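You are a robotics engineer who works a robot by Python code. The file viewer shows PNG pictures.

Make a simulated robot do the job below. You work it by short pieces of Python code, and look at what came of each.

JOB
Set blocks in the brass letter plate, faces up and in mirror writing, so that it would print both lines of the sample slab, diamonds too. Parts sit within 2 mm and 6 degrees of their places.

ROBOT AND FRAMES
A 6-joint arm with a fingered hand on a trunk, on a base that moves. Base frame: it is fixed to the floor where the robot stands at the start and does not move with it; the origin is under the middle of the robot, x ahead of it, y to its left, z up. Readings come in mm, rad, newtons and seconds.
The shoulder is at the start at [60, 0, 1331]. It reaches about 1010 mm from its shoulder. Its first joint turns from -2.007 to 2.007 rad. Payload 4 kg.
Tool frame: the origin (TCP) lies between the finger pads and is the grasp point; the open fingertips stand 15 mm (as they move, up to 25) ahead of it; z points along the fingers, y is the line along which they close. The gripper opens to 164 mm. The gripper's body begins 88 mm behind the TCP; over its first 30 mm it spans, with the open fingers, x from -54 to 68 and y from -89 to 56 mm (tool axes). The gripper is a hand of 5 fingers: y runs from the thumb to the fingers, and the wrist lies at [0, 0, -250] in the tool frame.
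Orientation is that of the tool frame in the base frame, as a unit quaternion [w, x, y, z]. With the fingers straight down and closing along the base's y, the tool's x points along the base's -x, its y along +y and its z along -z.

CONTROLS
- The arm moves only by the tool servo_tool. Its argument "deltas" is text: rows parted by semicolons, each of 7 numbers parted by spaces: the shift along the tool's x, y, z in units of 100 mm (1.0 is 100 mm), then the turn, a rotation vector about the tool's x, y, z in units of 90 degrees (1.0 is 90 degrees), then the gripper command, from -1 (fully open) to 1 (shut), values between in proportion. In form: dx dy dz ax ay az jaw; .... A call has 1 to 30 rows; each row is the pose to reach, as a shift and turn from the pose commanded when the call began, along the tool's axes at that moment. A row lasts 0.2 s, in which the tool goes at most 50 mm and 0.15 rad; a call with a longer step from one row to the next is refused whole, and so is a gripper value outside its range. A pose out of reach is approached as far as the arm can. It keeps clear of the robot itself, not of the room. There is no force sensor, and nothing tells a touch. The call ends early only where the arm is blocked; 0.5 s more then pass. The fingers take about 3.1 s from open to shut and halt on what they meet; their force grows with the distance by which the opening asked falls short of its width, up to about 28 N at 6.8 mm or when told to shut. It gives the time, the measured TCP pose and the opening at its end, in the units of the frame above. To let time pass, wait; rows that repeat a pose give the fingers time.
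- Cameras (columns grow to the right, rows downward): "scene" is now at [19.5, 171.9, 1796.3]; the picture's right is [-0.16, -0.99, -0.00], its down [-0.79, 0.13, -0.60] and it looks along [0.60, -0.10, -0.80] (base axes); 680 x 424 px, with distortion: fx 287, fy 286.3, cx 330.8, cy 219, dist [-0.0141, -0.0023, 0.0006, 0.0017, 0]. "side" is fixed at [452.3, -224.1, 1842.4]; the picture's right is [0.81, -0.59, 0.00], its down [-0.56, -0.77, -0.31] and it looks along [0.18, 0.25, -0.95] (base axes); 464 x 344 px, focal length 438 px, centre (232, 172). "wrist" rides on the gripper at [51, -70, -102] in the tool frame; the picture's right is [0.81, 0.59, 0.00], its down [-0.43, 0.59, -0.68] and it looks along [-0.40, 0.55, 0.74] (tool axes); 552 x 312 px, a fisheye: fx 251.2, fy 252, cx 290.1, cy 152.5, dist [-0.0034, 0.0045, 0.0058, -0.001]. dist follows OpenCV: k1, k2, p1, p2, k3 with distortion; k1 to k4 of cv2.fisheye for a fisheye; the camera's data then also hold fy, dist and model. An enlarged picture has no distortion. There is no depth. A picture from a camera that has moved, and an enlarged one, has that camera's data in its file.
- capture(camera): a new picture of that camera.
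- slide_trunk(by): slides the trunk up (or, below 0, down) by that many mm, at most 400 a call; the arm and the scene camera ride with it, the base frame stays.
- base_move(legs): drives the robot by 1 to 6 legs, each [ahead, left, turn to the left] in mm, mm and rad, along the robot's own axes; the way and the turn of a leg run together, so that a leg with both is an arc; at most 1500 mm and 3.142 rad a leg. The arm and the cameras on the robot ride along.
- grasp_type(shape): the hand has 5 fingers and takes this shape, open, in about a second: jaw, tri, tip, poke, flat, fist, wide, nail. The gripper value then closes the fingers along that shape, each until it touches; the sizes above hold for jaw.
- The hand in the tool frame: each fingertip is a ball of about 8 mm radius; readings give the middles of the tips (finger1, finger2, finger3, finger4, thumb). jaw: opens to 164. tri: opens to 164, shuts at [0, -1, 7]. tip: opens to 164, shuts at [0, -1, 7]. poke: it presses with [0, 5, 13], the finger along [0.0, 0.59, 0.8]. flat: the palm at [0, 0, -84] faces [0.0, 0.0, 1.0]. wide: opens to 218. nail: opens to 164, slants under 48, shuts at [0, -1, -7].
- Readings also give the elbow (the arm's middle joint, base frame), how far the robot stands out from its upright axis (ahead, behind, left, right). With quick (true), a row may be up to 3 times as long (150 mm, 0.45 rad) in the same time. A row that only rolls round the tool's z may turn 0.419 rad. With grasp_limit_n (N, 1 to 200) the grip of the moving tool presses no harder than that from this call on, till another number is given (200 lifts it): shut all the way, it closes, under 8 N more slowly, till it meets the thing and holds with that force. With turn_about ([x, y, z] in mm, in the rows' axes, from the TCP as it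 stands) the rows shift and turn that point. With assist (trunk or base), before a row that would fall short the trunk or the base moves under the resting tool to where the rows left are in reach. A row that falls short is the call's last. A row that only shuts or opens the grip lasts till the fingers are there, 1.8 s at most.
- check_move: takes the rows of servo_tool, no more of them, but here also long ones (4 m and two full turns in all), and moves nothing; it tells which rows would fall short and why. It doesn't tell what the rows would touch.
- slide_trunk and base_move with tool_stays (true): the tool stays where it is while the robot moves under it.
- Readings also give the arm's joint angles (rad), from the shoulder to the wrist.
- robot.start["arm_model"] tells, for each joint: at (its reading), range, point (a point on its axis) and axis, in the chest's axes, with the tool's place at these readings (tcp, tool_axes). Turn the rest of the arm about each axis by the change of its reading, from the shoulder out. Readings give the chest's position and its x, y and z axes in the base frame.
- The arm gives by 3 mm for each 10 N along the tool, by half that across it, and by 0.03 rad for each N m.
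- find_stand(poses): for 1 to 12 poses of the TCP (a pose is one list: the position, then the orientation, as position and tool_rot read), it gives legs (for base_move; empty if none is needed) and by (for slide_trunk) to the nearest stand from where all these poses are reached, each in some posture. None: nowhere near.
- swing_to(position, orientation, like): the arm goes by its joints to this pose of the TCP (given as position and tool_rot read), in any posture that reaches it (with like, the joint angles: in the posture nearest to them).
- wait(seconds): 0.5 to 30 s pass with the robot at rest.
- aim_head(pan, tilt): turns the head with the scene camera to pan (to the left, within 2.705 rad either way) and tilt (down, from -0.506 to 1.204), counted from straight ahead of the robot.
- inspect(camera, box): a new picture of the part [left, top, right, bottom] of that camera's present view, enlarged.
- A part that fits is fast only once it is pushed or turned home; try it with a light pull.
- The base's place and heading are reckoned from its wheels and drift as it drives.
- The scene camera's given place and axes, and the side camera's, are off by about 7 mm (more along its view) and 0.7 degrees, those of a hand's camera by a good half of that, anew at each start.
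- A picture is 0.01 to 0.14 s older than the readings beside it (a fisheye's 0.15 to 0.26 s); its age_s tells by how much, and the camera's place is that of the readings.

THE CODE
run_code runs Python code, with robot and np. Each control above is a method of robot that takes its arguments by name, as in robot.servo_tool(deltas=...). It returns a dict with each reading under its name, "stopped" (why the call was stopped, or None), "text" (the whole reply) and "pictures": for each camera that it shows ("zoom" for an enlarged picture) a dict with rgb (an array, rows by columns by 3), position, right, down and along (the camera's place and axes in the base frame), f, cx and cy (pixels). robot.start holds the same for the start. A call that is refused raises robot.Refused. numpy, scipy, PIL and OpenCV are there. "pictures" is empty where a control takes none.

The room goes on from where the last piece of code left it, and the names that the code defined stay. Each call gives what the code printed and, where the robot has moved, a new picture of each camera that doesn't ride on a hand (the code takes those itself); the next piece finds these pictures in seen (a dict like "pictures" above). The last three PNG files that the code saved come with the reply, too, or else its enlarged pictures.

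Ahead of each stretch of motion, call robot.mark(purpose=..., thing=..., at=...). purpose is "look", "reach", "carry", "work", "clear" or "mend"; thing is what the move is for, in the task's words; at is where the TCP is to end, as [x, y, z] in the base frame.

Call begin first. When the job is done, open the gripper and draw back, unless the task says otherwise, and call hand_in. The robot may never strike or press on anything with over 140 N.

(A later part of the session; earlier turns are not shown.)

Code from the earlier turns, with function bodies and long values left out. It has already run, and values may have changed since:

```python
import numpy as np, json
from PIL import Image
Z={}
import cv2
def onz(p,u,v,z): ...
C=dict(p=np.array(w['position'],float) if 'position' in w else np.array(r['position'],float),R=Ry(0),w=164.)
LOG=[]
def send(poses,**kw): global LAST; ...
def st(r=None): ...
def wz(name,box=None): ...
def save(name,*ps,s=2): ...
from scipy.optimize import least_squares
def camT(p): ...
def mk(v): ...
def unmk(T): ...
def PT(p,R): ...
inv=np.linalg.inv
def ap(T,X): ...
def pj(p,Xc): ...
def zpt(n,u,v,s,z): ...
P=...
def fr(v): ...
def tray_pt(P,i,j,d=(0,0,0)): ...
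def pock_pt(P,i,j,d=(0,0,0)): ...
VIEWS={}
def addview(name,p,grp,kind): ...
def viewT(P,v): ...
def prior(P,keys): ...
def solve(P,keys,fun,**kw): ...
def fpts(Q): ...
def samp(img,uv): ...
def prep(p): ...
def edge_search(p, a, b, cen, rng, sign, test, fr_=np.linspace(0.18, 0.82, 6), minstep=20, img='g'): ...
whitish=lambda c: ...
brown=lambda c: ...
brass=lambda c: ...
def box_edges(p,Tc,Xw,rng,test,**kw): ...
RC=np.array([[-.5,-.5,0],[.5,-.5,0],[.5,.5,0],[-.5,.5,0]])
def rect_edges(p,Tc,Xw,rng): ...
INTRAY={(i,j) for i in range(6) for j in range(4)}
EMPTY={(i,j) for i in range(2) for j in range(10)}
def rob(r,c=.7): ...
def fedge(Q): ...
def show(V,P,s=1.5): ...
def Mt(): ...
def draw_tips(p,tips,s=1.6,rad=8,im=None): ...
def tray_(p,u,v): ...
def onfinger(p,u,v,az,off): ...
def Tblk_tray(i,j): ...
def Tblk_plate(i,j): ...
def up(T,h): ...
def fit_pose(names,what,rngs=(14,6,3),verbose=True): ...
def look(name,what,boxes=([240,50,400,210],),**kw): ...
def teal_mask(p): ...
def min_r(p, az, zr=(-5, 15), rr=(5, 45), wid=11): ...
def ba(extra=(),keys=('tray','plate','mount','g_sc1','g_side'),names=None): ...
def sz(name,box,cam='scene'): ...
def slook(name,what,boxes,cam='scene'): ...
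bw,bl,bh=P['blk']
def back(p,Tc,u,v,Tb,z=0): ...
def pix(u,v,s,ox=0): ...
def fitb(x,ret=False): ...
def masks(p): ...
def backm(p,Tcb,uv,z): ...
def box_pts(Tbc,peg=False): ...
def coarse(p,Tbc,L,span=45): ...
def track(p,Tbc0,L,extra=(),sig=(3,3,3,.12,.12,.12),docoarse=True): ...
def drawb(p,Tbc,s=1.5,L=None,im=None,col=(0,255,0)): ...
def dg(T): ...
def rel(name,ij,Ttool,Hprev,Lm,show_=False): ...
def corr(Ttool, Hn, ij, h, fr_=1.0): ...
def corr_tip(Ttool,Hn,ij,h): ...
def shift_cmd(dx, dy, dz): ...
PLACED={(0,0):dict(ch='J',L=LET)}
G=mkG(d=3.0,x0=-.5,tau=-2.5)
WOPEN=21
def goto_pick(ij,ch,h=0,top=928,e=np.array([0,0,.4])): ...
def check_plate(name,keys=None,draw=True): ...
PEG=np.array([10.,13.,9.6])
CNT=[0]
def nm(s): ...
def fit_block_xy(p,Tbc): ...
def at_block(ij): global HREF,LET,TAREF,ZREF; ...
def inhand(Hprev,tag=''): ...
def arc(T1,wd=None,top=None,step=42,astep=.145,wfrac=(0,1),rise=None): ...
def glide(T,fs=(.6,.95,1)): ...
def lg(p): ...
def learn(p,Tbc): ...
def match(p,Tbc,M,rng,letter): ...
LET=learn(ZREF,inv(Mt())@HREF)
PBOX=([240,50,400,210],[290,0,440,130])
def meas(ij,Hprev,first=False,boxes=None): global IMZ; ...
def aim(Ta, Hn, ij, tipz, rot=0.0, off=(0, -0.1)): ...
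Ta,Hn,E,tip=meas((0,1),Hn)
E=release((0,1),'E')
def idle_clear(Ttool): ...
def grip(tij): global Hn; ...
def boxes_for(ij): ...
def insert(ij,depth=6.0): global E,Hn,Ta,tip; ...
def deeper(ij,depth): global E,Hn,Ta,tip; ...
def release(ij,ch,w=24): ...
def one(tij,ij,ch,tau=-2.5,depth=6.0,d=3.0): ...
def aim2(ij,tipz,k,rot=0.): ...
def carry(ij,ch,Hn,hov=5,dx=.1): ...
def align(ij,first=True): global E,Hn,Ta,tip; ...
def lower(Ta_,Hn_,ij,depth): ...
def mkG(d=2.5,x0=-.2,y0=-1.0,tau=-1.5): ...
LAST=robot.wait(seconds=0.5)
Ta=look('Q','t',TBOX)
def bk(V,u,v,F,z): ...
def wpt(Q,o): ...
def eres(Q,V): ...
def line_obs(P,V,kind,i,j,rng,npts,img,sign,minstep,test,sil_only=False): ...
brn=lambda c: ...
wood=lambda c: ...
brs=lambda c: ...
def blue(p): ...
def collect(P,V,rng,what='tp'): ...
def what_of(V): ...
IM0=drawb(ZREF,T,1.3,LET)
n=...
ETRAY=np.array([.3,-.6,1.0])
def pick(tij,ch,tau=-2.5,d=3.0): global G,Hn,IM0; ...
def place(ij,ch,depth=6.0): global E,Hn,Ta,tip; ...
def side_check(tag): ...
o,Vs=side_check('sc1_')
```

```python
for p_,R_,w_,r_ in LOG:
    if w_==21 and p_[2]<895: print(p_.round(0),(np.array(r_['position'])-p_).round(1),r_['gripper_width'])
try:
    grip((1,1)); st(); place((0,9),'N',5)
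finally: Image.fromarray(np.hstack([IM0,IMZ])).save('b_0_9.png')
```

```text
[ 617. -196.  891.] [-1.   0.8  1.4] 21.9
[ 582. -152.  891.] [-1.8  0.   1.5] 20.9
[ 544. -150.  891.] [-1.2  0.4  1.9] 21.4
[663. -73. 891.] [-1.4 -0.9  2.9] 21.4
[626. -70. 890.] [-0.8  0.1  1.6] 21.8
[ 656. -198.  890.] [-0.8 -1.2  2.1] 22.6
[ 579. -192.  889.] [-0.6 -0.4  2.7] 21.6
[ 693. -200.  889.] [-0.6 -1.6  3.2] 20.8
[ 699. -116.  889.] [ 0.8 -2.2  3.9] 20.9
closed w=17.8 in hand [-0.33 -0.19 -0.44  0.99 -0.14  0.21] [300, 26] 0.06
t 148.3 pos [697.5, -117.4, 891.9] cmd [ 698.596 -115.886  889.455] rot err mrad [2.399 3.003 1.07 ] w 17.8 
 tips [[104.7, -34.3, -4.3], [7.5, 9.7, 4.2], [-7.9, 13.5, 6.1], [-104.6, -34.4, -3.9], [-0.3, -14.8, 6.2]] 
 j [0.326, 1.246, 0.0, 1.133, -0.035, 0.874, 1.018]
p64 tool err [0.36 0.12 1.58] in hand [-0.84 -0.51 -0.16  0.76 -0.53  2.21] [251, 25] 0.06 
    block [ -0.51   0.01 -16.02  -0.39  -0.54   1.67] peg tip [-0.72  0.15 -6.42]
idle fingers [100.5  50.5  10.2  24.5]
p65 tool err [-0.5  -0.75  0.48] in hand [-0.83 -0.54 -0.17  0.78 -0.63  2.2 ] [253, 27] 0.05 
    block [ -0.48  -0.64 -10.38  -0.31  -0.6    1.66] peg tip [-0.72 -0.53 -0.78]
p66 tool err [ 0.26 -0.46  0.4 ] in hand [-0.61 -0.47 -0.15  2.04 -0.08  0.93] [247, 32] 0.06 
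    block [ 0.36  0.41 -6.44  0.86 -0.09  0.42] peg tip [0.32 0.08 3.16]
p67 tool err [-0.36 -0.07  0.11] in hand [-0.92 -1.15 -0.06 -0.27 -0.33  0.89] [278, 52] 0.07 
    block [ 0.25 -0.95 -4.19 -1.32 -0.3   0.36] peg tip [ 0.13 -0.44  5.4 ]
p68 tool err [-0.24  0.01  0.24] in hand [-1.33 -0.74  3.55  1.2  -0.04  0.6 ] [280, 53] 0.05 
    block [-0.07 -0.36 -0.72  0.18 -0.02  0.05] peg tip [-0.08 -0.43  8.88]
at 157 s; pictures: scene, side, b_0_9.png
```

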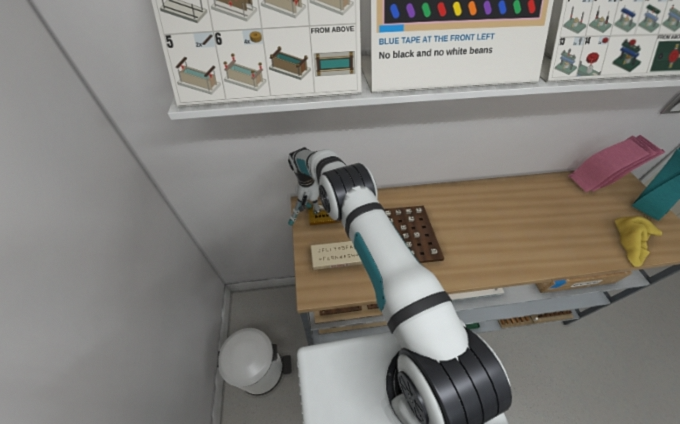

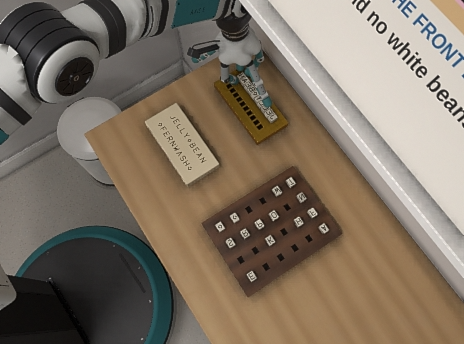

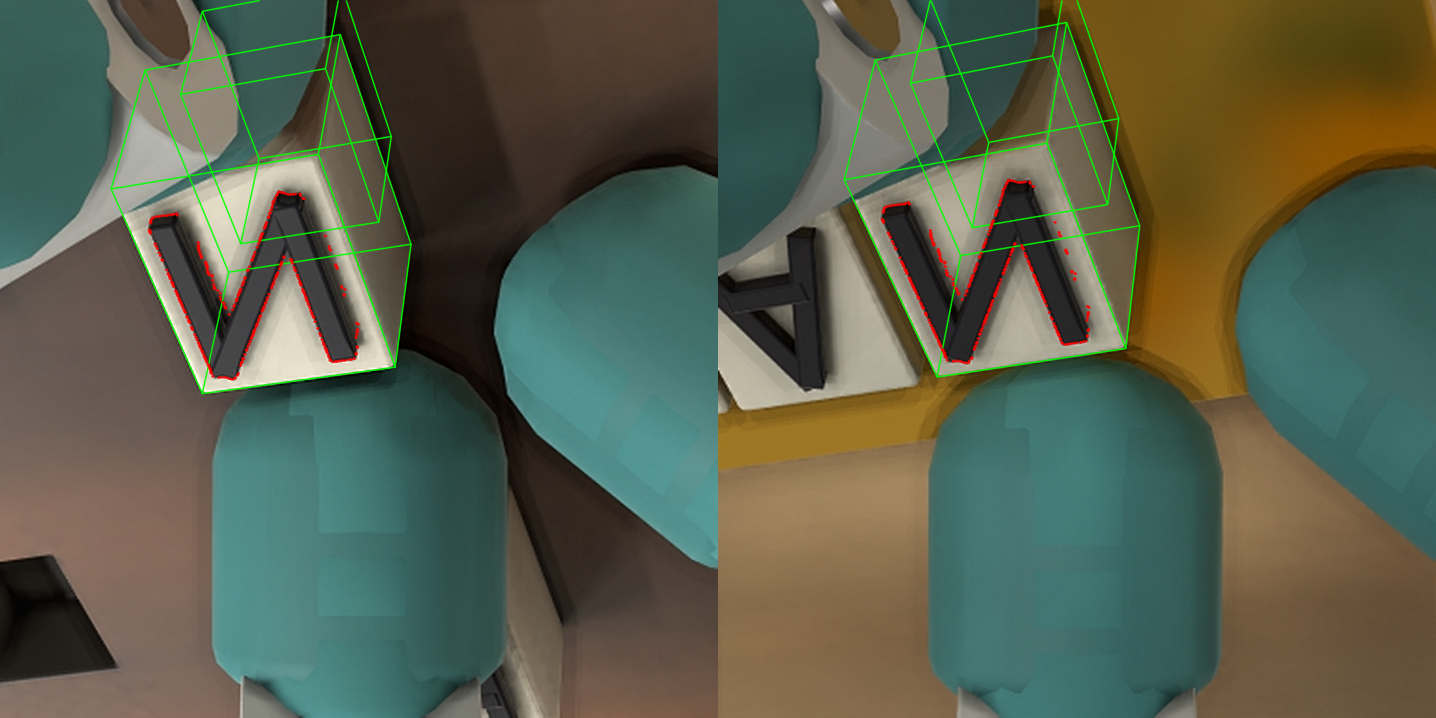

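```python
print('slab',[onz(Z['slab'],*uv,884).round(0) for uv in [(201,27),(349,236),(241,311),(94,91)]])
ETRAY=np.array([.3,-.8,1.2])
def insert(ij,depth=4.0):
    global Ta,Hn,E,tip
    H0=Hn; lower(Ta,Hn,ij,depth); Ta,Hn,E,tip=meas(ij,Hn,boxes=boxes_for(ij))
    ch_=dg(inv(H0)@Hn)
    if tip[2]<1.5 or np.abs(ch_[3:]).max()>4.5: raise RuntimeError('did not enter %s %s'%(tip,ch_))
    if tip[2]<2.6: deeper(ij,depth+.5)
def place(ij,ch,depth=4.0):
    global Ta,Hn,E,tip
    r=carry(ij,ch,Hn,hov=5.5); assert not r['stopped']
    Ta,Hn,E,tip=meas(ij,Hn,True,boxes=boxes_for(ij))
    assert np.abs(tip[:2]).max()<4 and np.abs(dg(E)[3:]).max()<10
    print('idle fingers',np.array(idle_clear(up(Tblk_plate(*ij),PEG[2]-depth)@inv(Hn))).ravel())
    align(ij); insert(ij,depth); release(ij,ch,21)
def boxes_for(ij): return PBOX+([190,0,340,130],)
one((4,0),(1,0),'*',tau=-3,d=3.2,depth=4); st()
n='p%d_0'%CNT[0]; Image.fromarray(show(VIEWS[n],P,1.8)).save('wb.png')
```

```text
slab [array([628., 248., 884.]), array([622.,  60., 884.]), array([534.,  59., 884.]), array([541., 251., 884.])]
===== * (4, 0) -> (1, 0)
t69 tool err [ 0.81 -0.59  1.58] block off its place [ 0.06 -0.34 -0.   -0.   -0.    0.12] block vs plan [-0.43 -0.09  0.39 -0.09  0.1   0.09] letter pts 299
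closed w=18.4 in hand [ 0.68  0.06 -0.8   1.06 -0.26 -0.68] [271, 38] 0.05
p71 tool err [-0.26  0.53  0.77] in hand [ 0.72  0.03 -0.97  1.28  0.24 -0.45] [261, 32] 0.05 
    block [  1.01  -0.25 -15.7    0.32   0.03  -0.42] peg tip [ 1.02 -0.37 -6.1 ]
idle fingers [82.5 30.  87.4 63. ]
p72 tool err [-0.87  0.9   0.63] in hand [ 0.7   0.07 -0.91  1.28  0.03 -0.39] [261, 19] 0.05 
    block [  0.85  -0.69 -10.56   0.38  -0.18  -0.34] peg tip [ 0.78 -0.83 -0.96]
p73 tool err [-0.28  0.66  0.8 ] in hand [ 0.52 -0.69 -1.21 -0.17  0.13 -0.68] [261, 28] 0.05 
    block [ 0.25 -0.58 -6.07 -1.1  -0.06 -0.63] peg tip [ 0.23 -0.16  3.52]
p74 tool err [0.42 0.45 0.58] in hand [ 0.1  -0.87 -0.8   0.41  0.59 -1.05] [262, 38] 0.05 
    block [-0.35 -0.04 -5.44 -0.52  0.38 -0.99] peg tip [-0.2   0.16  4.16]
Traceback (most recent call last):
  File "code50", line 17, in <module>
    one((4,0),(1,0),'*',tau=-3,d=3.2,depth=4); st()
    ~~~^^^^^^^^^^^^^^^^^^^^^^^^^^^^^^^^^^^^^^
  File "code39", line 69, in one
    pick(tij,name,tau,d); place(ij,name,depth)
                          ~~~~~^^^^^^^^^^^^^^^
  File "code50", line 15, in place
    align(ij); insert(ij,depth); release(ij,ch,21)
                                 ~~~~~~~^^^^^^^^^^
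  File "code39", line 56, in release
    if v[2]<-1.6 or np.abs(v[3:]).max()>4: raise RuntimeError('not seated %s'%v)
                                           ^^^^^^^^^^^^^^^^^^^^^^^^^^^^^^^^^^^^^
RuntimeError: not seated [-0.35 -0.04 -5.44 -0.52  0.38 -0.99]
at 170 s; pictures: scene, side, b_1_0.png
```

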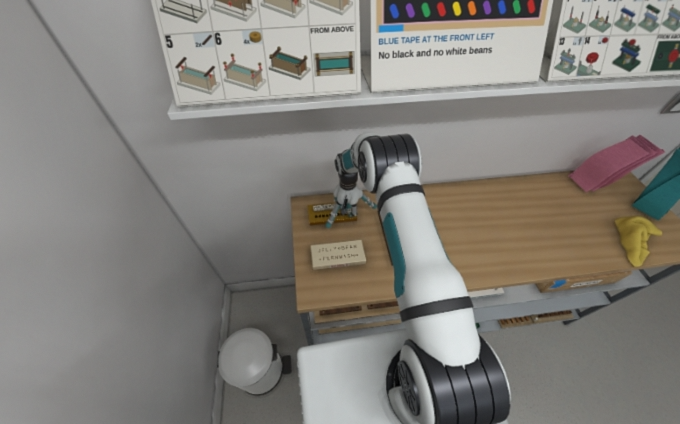

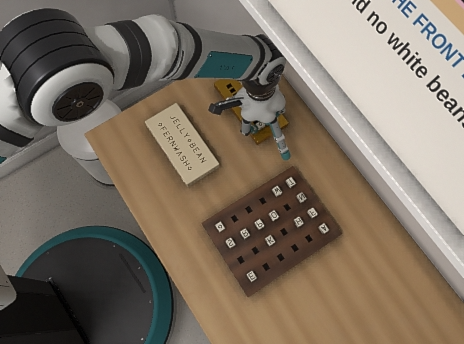

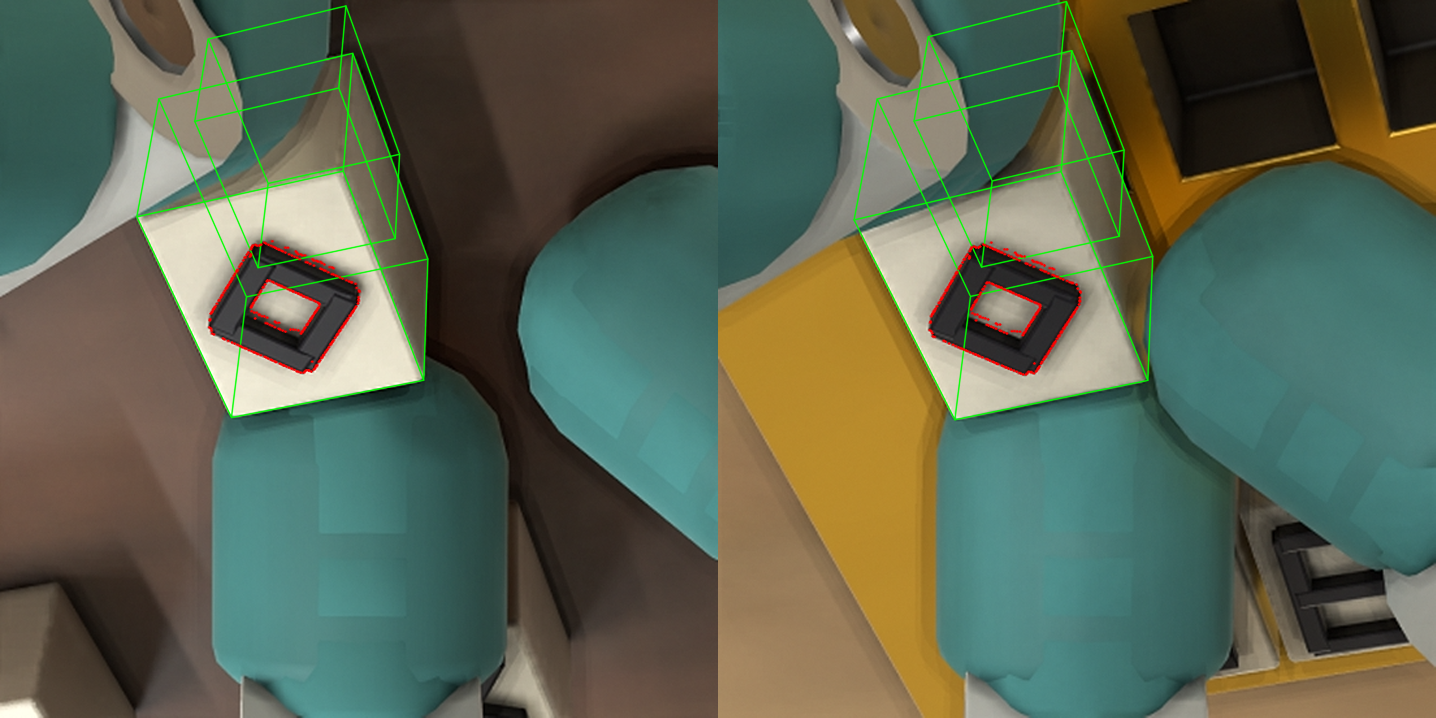

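```python
st()
LAST=robot.wait(seconds=0.5); st()
Ta_,Hn_,E,tip=meas((1,0),inv(Ta)@up(Tblk_plate(1,0),2),boxes=boxes_for((1,0))); Image.fromarray(IMZ).save('wa.png')
n='p%d_0'%CNT[0]; Image.fromarray(show(VIEWS[n],P,1.8)).save('wb.png')
```

```text
t 170.0 pos [761.7, 78.7, 902.6] cmd [760.405  78.242 900.483] rot err mrad [ 1.43   3.104 -5.076] w 21.2 
 tips [[100.4, -31.9, 0.3], [7.5, 9.3, 4.3], [-8.9, 13.9, 5.9], [-99.5, -32.8, 0.3], [-0.2, -17.4, 5.5]] 
 j [-0.002, 1.204, 0.0, 1.182, -0.077, 0.74, -0.213]
t 170.7 pos [761.7, 78.7, 902.6] cmd [760.405  78.242 900.483] rot err mrad [ 1.43   3.104 -5.076] w 21.2 
 tips [[100.4, -31.9, 0.3], [7.5, 9.3, 4.3], [-10.3, 14.5, 6.6], [-97.1, -32.0, 1.2], [-0.2, -17.4, 5.5]] 
 j [-0.002, 1.204, 0.0, 1.182, -0.077, 0.74, -0.213]
p75 tool err [0.39 0.48 0.58] in hand [ 0.01 -0.56 -0.53  1.13  0.32  0.15] [261, 35] 0.05 
    block [-0.42  0.24 -5.17  0.2   0.14  0.21] peg tip [-0.36  0.16  4.43]
at 171 s; pictures: scene, side, wa.png, wb.png
```

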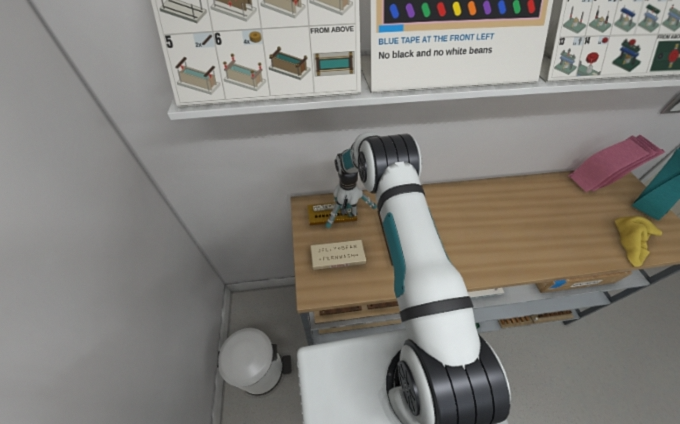

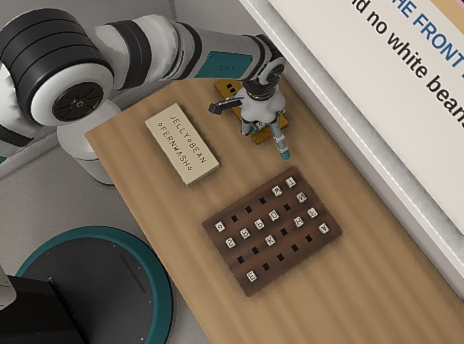

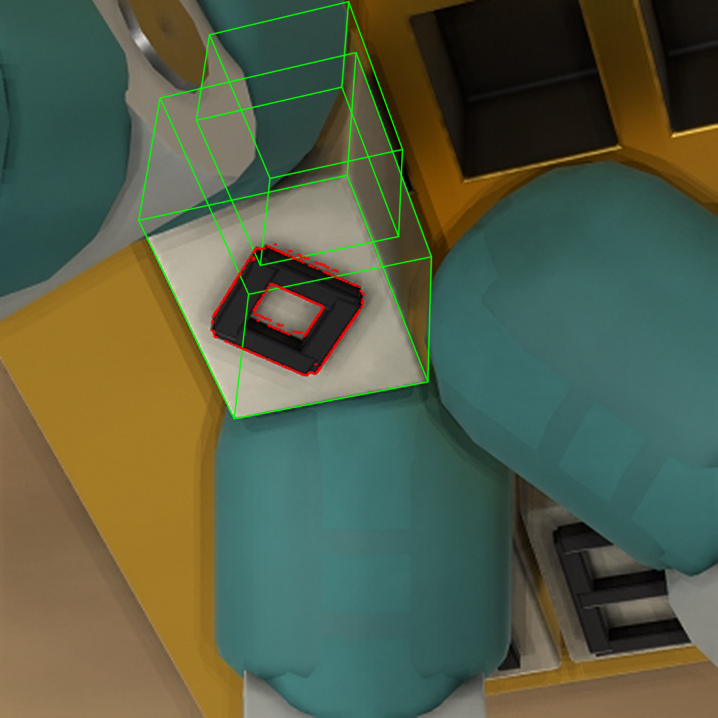

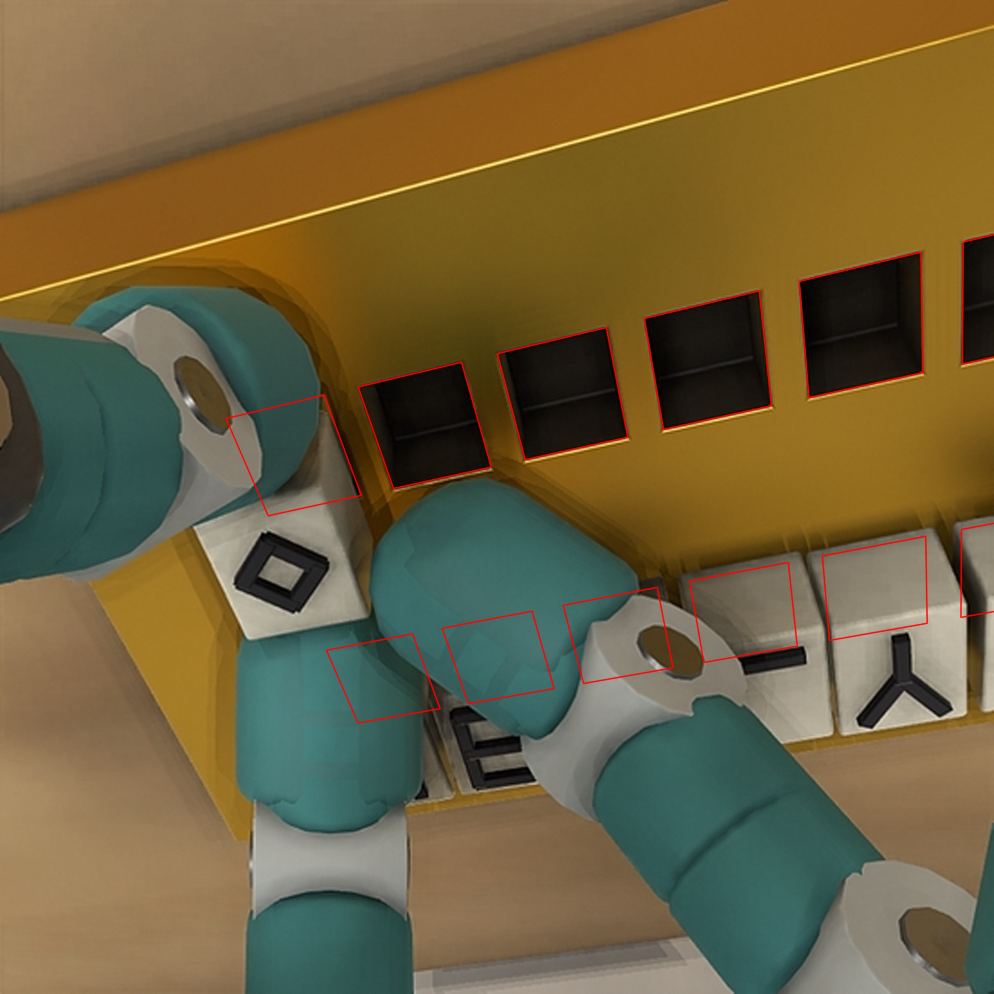

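```python
Hn=Hn_
try: release((1,0),'diamond',24)
finally:
    st(); Image.fromarray(IMZ).save('wa.png')
    n='p%d_0'%CNT[0]; save('wb',VIEWS[n]['p'],s=1.8)
```

```text
p76 tool err [0.43 0.47 0.56] in hand [-0.15 -0.9  -1.11  0.08  0.97 -0.16] [262, 50] 0.06 
    block [-0.58 -0.07 -5.73 -0.86  0.79 -0.11] peg tip [-0.27  0.26  3.86]
t 171.2 pos [761.7, 78.8, 902.6] cmd [760.405  78.242 900.483] rot err mrad [ 1.43   3.104 -5.076] w 23.4 
 tips [[100.4, -31.9, 0.3], [8.4, 10.7, 4.1], [-10.5, 14.1, 5.1], [-96.9, -31.9, 2.1], [0.4, -17.8, 6.5]] 
 j [-0.002, 1.204, 0.0, 1.182, -0.077, 0.74, -0.213]
Traceback (most recent call last):
  File "code52", line 2, in <module>
    try: release((1,0),'diamond',24)
         ~~~~~~~^^^^^^^^^^^^^^^^^^^^
  File "code39", line 56, in release
    if v[2]<-1.6 or np.abs(v[3:]).max()>4: raise RuntimeError('not seated %s'%v)
                                           ^^^^^^^^^^^^^^^^^^^^^^^^^^^^^^^^^^^^^
RuntimeError: not seated [-0.58 -0.07 -5.73 -0.86  0.79 -0.11]
at 171 s; pictures: scene, side, wa.png, wb.png
```

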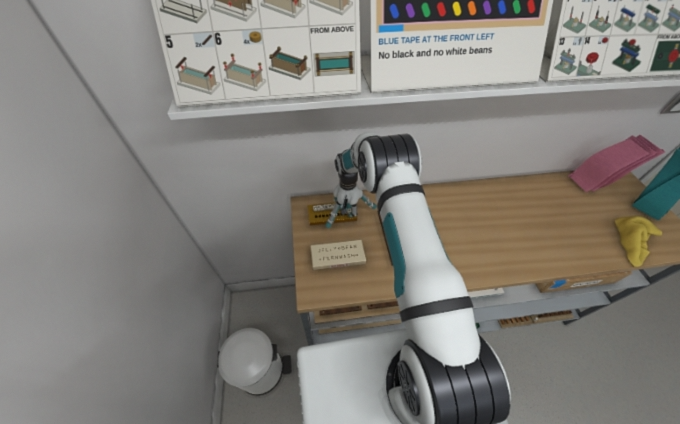

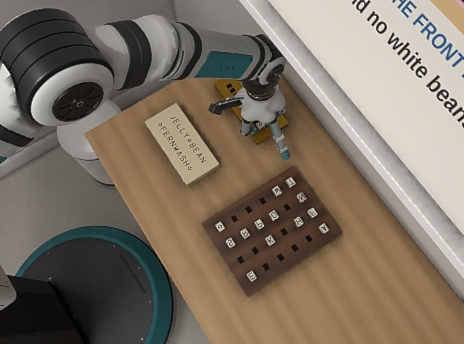

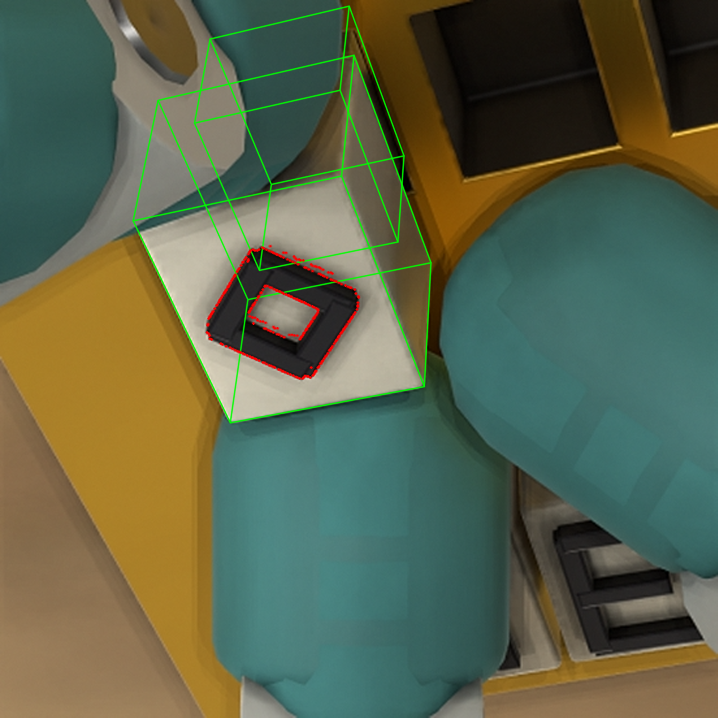

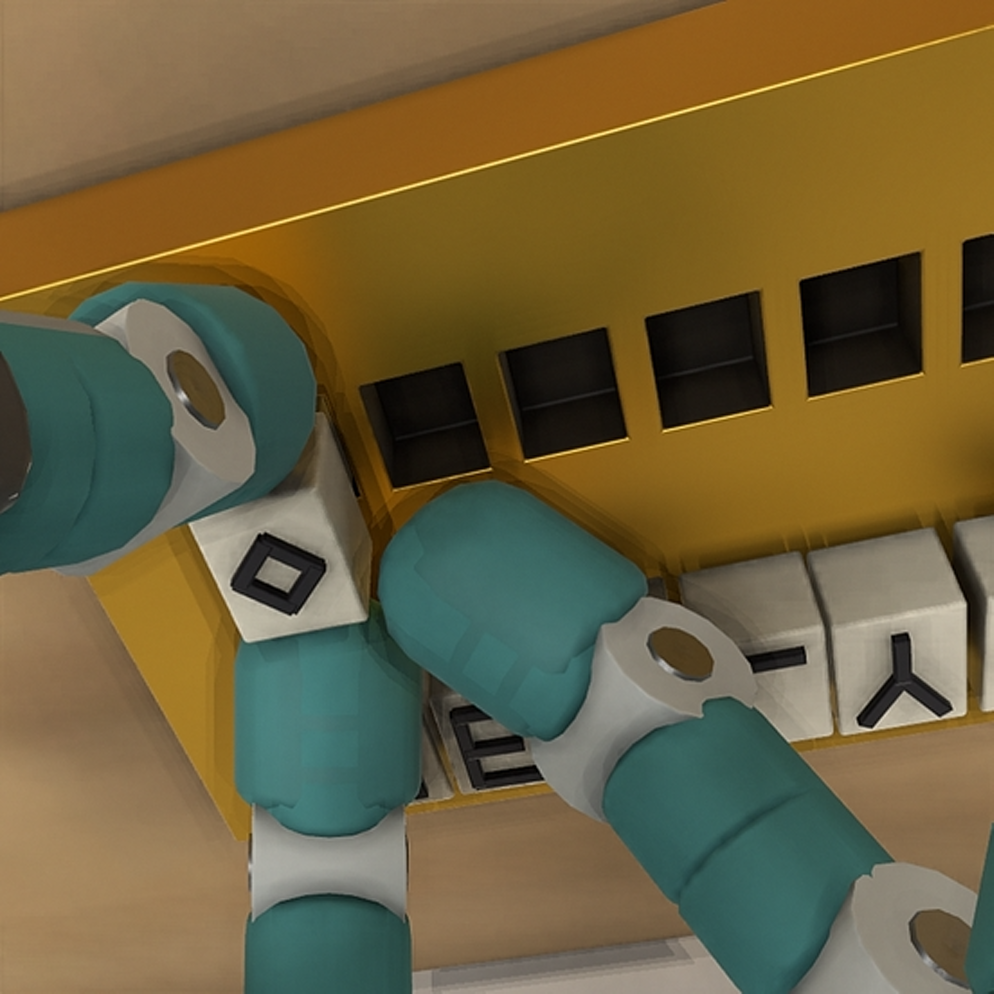

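```python
LAST=robot.wait(seconds=0.5); st()
Ta_,Hn_,E,tip=meas((1,0),inv(Ta)@up(Tblk_plate(1,0),2),boxes=boxes_for((1,0))); Image.fromarray(IMZ).save('wa.png')
n='p%d_0'%CNT[0]; save('wb',VIEWS[n]['p'],s=1.8)
```

```text
t 171.8 pos [761.7, 78.8, 902.6] cmd [760.405  78.242 900.483] rot err mrad [ 1.43   3.104 -5.076] w 24.3 
 tips [[98.3, -31.2, 0.1], [8.4, 10.7, 4.1], [-10.1, 15.3, 5.1], [-98.3, -32.2, 1.4], [0.4, -17.8, 6.5]] 
 j [-0.002, 1.204, 0.0, 1.182, -0.077, 0.74, -0.213]
p77 tool err [0.4  0.47 0.58] in hand [-0.01 -0.69  3.04  2.03  2.06 -0.63] [262, 44] 0.07 
    block [-0.46  0.18 -1.6   1.1   1.86 -0.58] peg tip [ 0.25 -0.24  7.98]
at 172 s; pictures: scene, side, wa.png, wb.png
```

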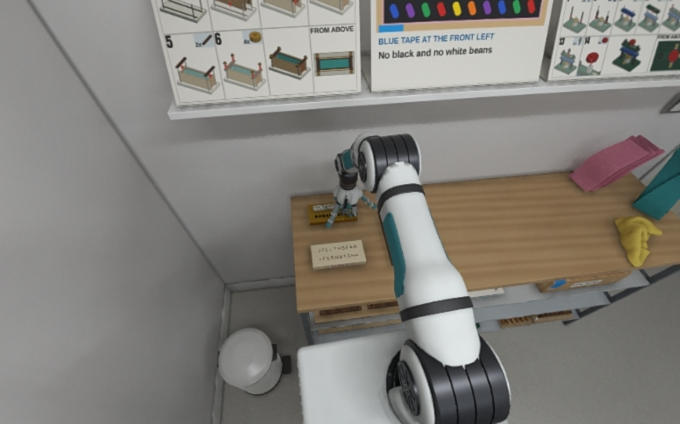

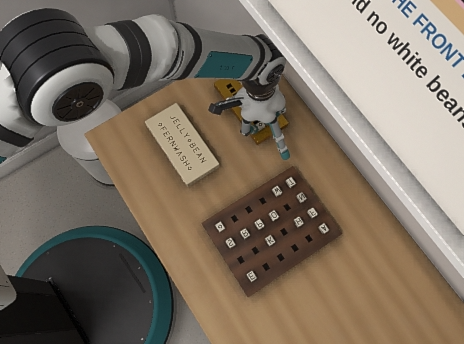

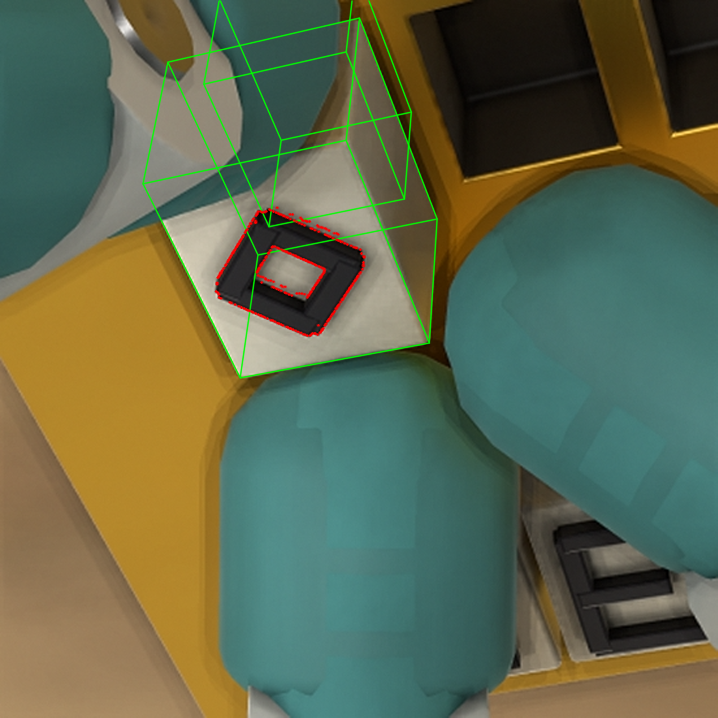

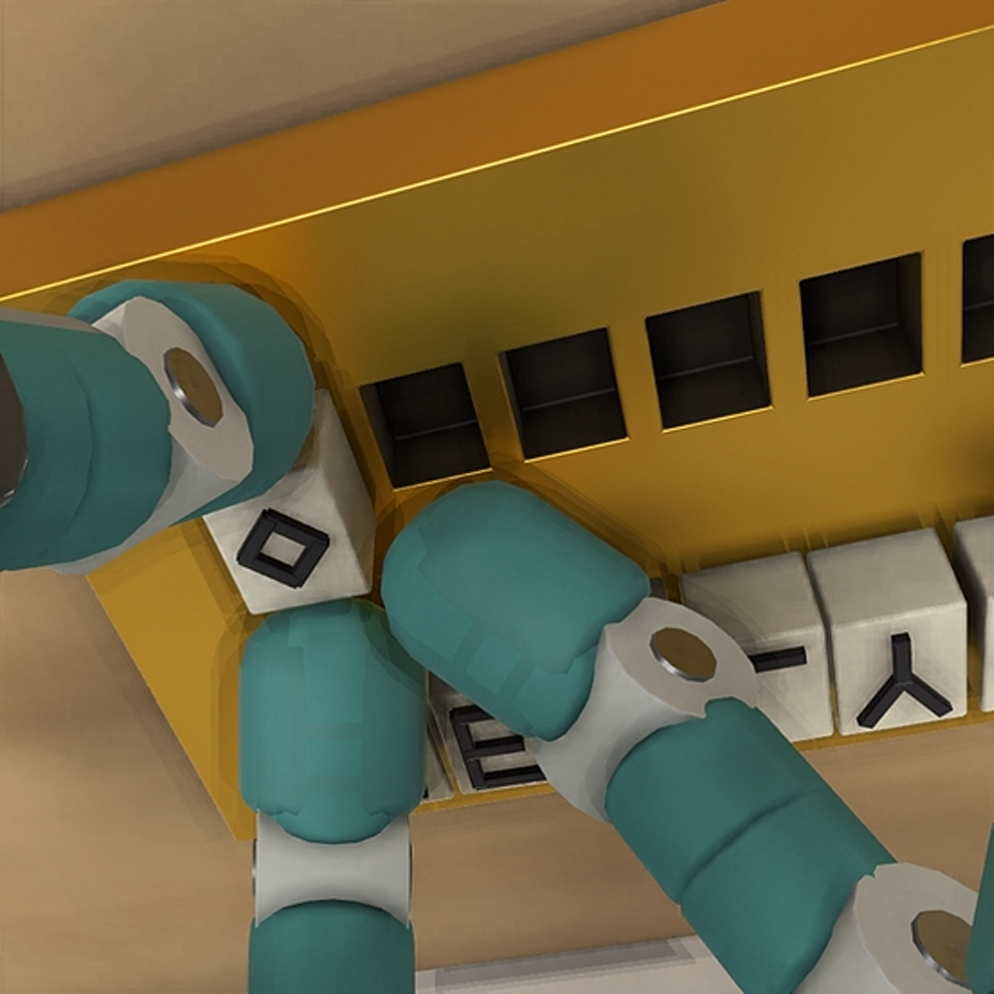

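```python
WOPEN=24; ETRAY=np.array([.2,-.3,.8])
def reach(tij,ch,tau,d,w_rise=None):
    global G,IM0
    G=mkG(d=d,x0=-.5,tau=tau); Tg=Tblk_tray(*tij)@G; T=Tg.copy(); T[:3,3]-=ETRAY
    robot.mark(purpose='reach',thing=ch+' block in the tray',at=Tg[:3,3].round(1).tolist())
    rows=arc(T,wd=WOPEN,top=925,wfrac=(.1,.4),rise=[5,15])
    if w_rise: rows=[(p,R,w_rise if 0<k<7 else w) for k,(p,R,w) in enumerate(rows)]
    r=send(rows); assert not r['stopped']
    T=at_block(tij); IM0=drawb(ZREF,T,1.3,LET); off=dg(G@HREF)
    assert len(LET['X'])>60
    if abs(off[0])>1.8 or abs(off[1])>2.2 or abs(off[2])>1.5: raise RuntimeError('off at the block %s'%off)
def pick(tij,ch,tau=-2.5,d=3.0): reach(tij,ch,tau,d); grip(tij)
reach((0,2),'F',-3,3.2,w_rise=28); st()
def plate_view(tag):
    Vs,Vd=check_plate(tag)
    ims=[]
    for V in (Vs[1],Vs[2],Vd[2]):
        im=cv2.resize(V['p']['rgb'],None,fx=1.5,fy=1.5,interpolation=cv2.INTER_CUBIC).copy()
        for ij in PLACED:
            uv=(pj(V['p'],ap(inv(viewT(P,V))@up(Tblk_plate(*ij),.65),RC*[bw,bl,0]))+.5)*1.5-.5
            cv2.polylines(im,[(uv*16).astype(np.int32)],True,(255,0,0),1,cv2.LINE_AA,4)
        ims.append(im)
    return ims,Vs,Vd
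ims,Vs,Vd=plate_view('cp2')
Image.fromarray(IM0).save('wa.png');Image.fromarray(ims[0]).save('sc.png');Image.fromarray(ims[2]).save('sd.png')
```

```text
t78 tool err [ 1.07 -0.34  1.27] block off its place [-0.01  0.07  0.    0.   -0.   -0.21] block vs plan [-0.88  0.13  0.47 -0.27  0.05 -0.34] letter pts 314
t 176.1 pos [734.0, -160.3, 892.2] cmd [ 733.528 -160.51   890.323] rot err mrad [5.8   3.314 0.548] w 24.2 
 tips [[113.0, -36.1, -11.3], [11.2, 15.9, 7.4], [-11.5, 16.7, 5.6], [-111.1, -36.4, -8.7], [-0.1, -19.8, 7.2]] 
 j [0.377, 1.344, 0.0, 0.922, -0.016, 0.929, 0.955]
cp2 1060 0.22647018627045384 [-5.179 -3.469 17.097 -0.007  0.007  0.008]
cp2d 1053 0.14388292925676355 [ 9.068  1.945  6.738  0.002 -0.002  0.003]
at 176 s; pictures: scene, side, wa.png, sc.png, sd.png
```

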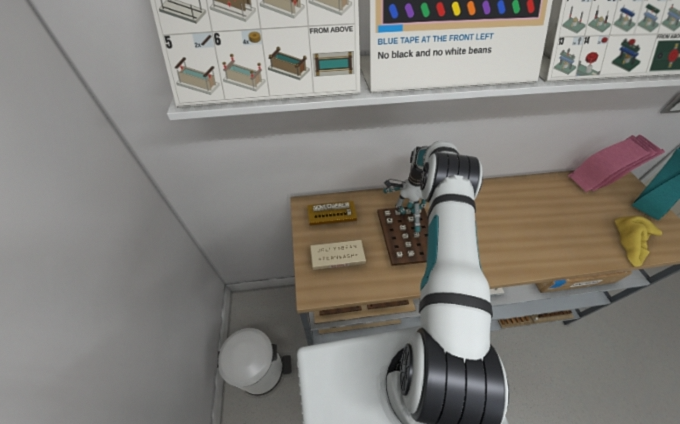

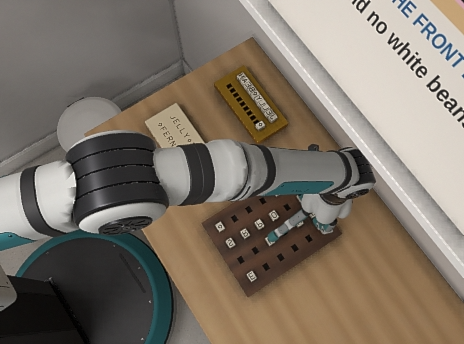

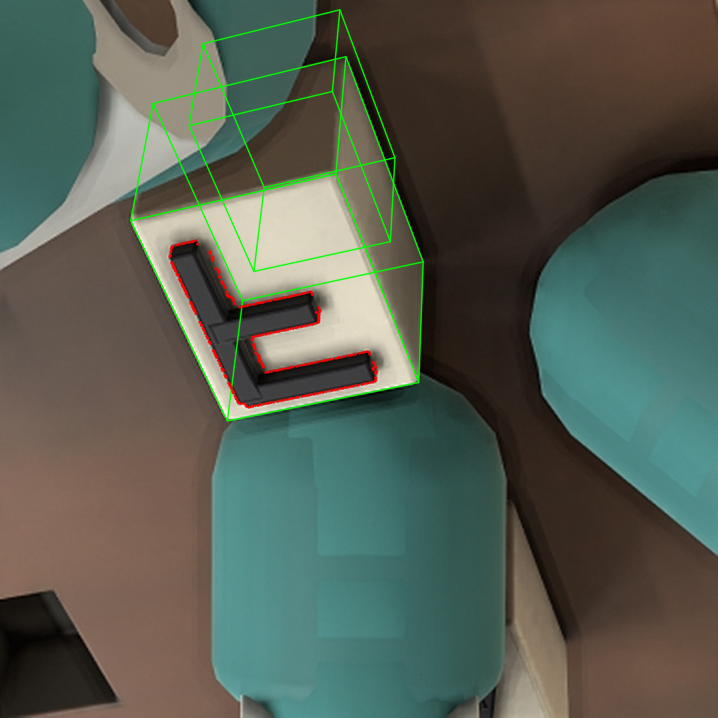

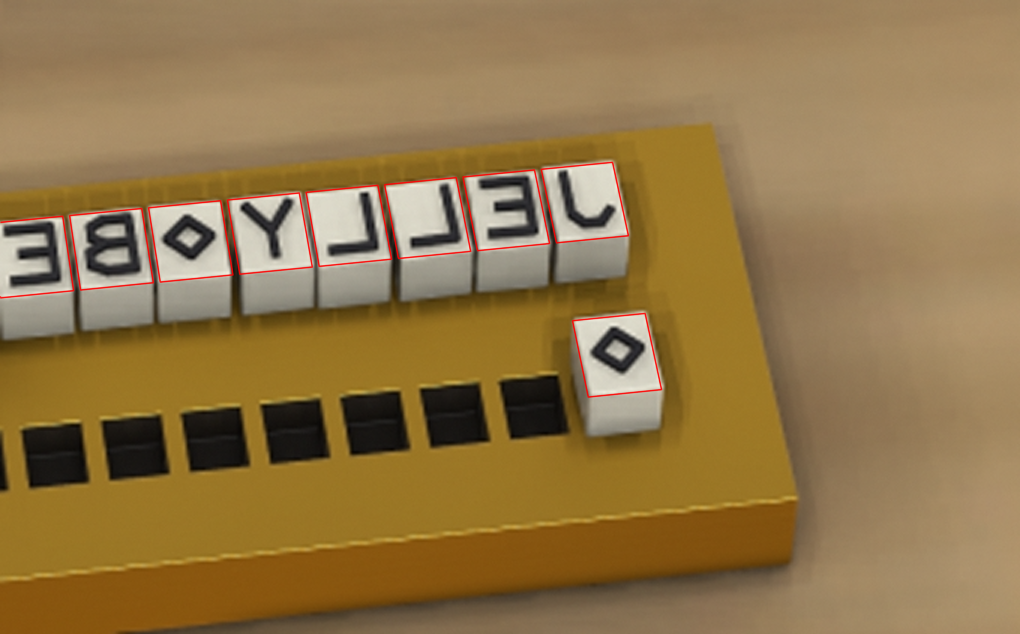

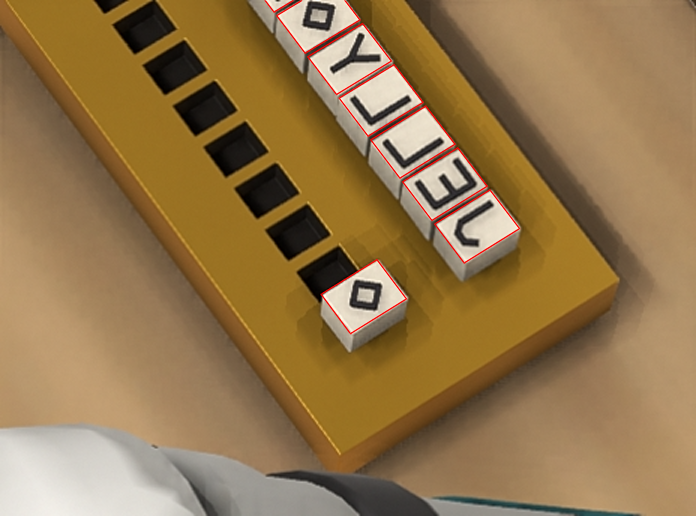

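```python
def release(ij,ch,w=24):
    robot.mark(purpose='clear',thing=ch+' block',at=C['p'].round(1).tolist())
    r=send([(C['p'],C['R'],w)])
    EMPTY.discard(ij); PLACED[ij]=dict(ch=ch,L=LET)
    Ta_,Hn_,E,tip=meas(ij,inv(Ta)@up(Tblk_plate(*ij),1.5),boxes=boxes_for(ij))
    PLACED[ij]['E']=E; v=dg(E)
    if v[2]<-2 or np.abs(v[3:]).max()>4: raise RuntimeError('not seated %s'%v)
def place(ij,ch,depth=4.0):
    global Ta,Hn,E,tip
    r=carry(ij,ch,Hn,hov=5.5); assert not r['stopped']
    Ta,Hn,E,tip=meas(ij,Hn,True,boxes=boxes_for(ij))
    assert np.abs(tip[:2]).max()<4 and np.abs(dg(E)[3:]).max()<10
    print('idle fingers',np.array(idle_clear(up(Tblk_plate(*ij),PEG[2]-depth)@inv(Hn))).ravel())
    align(ij); insert(ij,depth); release(ij,ch,24)
EINF=np.array([-.25,.1,.6])
try: grip((0,2)); place((1,1),'F',4.3)
finally: Image.fromarray(np.hstack([IM0,IMZ])).save('b_1_1.png')
one((5,3),(1,2),'E',tau=-3,d=3.3,depth=4.3); st()
```

```text
closed w=19.3 in hand [ 0.68  0.76 -1.45  2.77  0.26 -0.16] [271, 32] 0.06
p80 tool err [0.26 0.72 0.41] in hand [ 0.07  0.24 -1.11  1.77  0.88  2.51] [219, 29] 0.09 
    block [  0.4    0.31 -15.22   0.63   0.57   2.27] peg tip [ 0.62  0.08 -5.62]
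idle fingers [86.7 33.6 67.2 49.1]
p81 tool err [-0.43  0.82  0.6 ] in hand [ 0.2   0.14 -1.14  1.86 -0.    2.14] [218, 24] 0.08 
    block [  0.56  -0.23 -10.63   0.75  -0.29   1.9 ] peg tip [ 0.45 -0.52 -1.03]
p82 tool err [-0.3   0.66  0.74] in hand [ 0.16  0.21 -1.05  1.95  0.02  2.07] [217, 25] 0.08 
    block [ 0.34  0.27 -5.35  0.85 -0.25  1.81] peg tip [ 0.25 -0.06  4.24]
p83 tool err [-0.35  0.71  0.81] in hand [-0.25 -0.04  3.28  2.72 -0.07  0.8 ] [244, 35] 0.07 
    block [-0.04  0.05 -1.09  1.63 -0.36  0.55] peg tip [-0.18 -0.58  8.5 ]
===== E (5, 3) -> (1, 2)
t84 tool err [ 0.37 -0.36  0.63] block off its place [-0.06 -0.03  0.   -0.   -0.   -0.06] block vs plan [-0.24 -0.09 -0.17  0.18 -0.09 -0.12] letter pts 272
closed w=19.3 in hand [-0.65 -0.11 -0.13  1.29 -0.17  0.94] [264, 36] 0.05
p86 tool err [ 0.31  0.37 -0.23] in hand [-0.37  0.91 -1.13  2.07  2.98  2.86] [194, 32] 0.07 
    block [  0.18   1.44 -15.11   1.03   3.11   2.01] peg tip [ 1.38  1.06 -5.55]
idle fingers [87.8 33.9 52.6 37.9]
p87 tool err [ 0.16 -0.44  1.33] in hand [-0.12  0.85 -1.13  2.47  1.07  2.48] [200, 34] 0.07 
    block [ -0.67   0.25 -11.38   0.96  -0.88   0.78] peg tip [-1.   -0.11 -1.78]
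p88 tool err [-0.22 -1.11  0.79] in hand [-0.28  0.75 -1.08  1.63  1.91  2.3 ] [196, 25] 0.07 
    block [ -0.78   0.11 -10.21  -0.17  -0.38   0.05] peg tip [-0.92  0.18 -0.61]
p89 tool err [ 0.11 -0.42  0.43] in hand [-0.27  0.69 -1.13  1.6   2.01  2.28] [200, 29] 0.07 
    block [  0.26   0.11 -10.19  -0.18  -0.27   0.02] peg tip [ 0.16  0.18 -0.59]
p90 tool err [0.07 0.23 1.04] in hand [-0.27  0.69 -1.13  1.58  2.04  2.29] [200, 31] 0.07 
    block [ 0.45 -0.01 -5.8  -0.21 -0.2   0.01] peg tip [0.38 0.07 3.8 ]
p91 tool err [-0.1   0.35  0.25] in hand [-0.74  0.74  3.19  2.03  2.57  2.42] [235, 39] 0.07 
    block [-0.08  0.02 -0.72  0.26  0.31  0.14] peg tip [ 0.04 -0.08  8.88]
t 199.9 pos [759.3, 109.5, 901.2] cmd [760.36  108.882 899.69 ] rot err mrad [-2.077 -0.303  0.734] w 23.6 
 tips [[96.1, -31.3, 1.6], [9.1, 12.7, 5.2], [-10.8, 15.4, 6.4], [-99.9, -33.3, 0.3], [-0.4, -17.9, 5.0]] 
 j [-0.065, 1.201, 0.0, 1.197, -0.143, 0.723, -0.138]
at 200 s; pictures: scene, side, b_1_1.png, b_1_2.png
```

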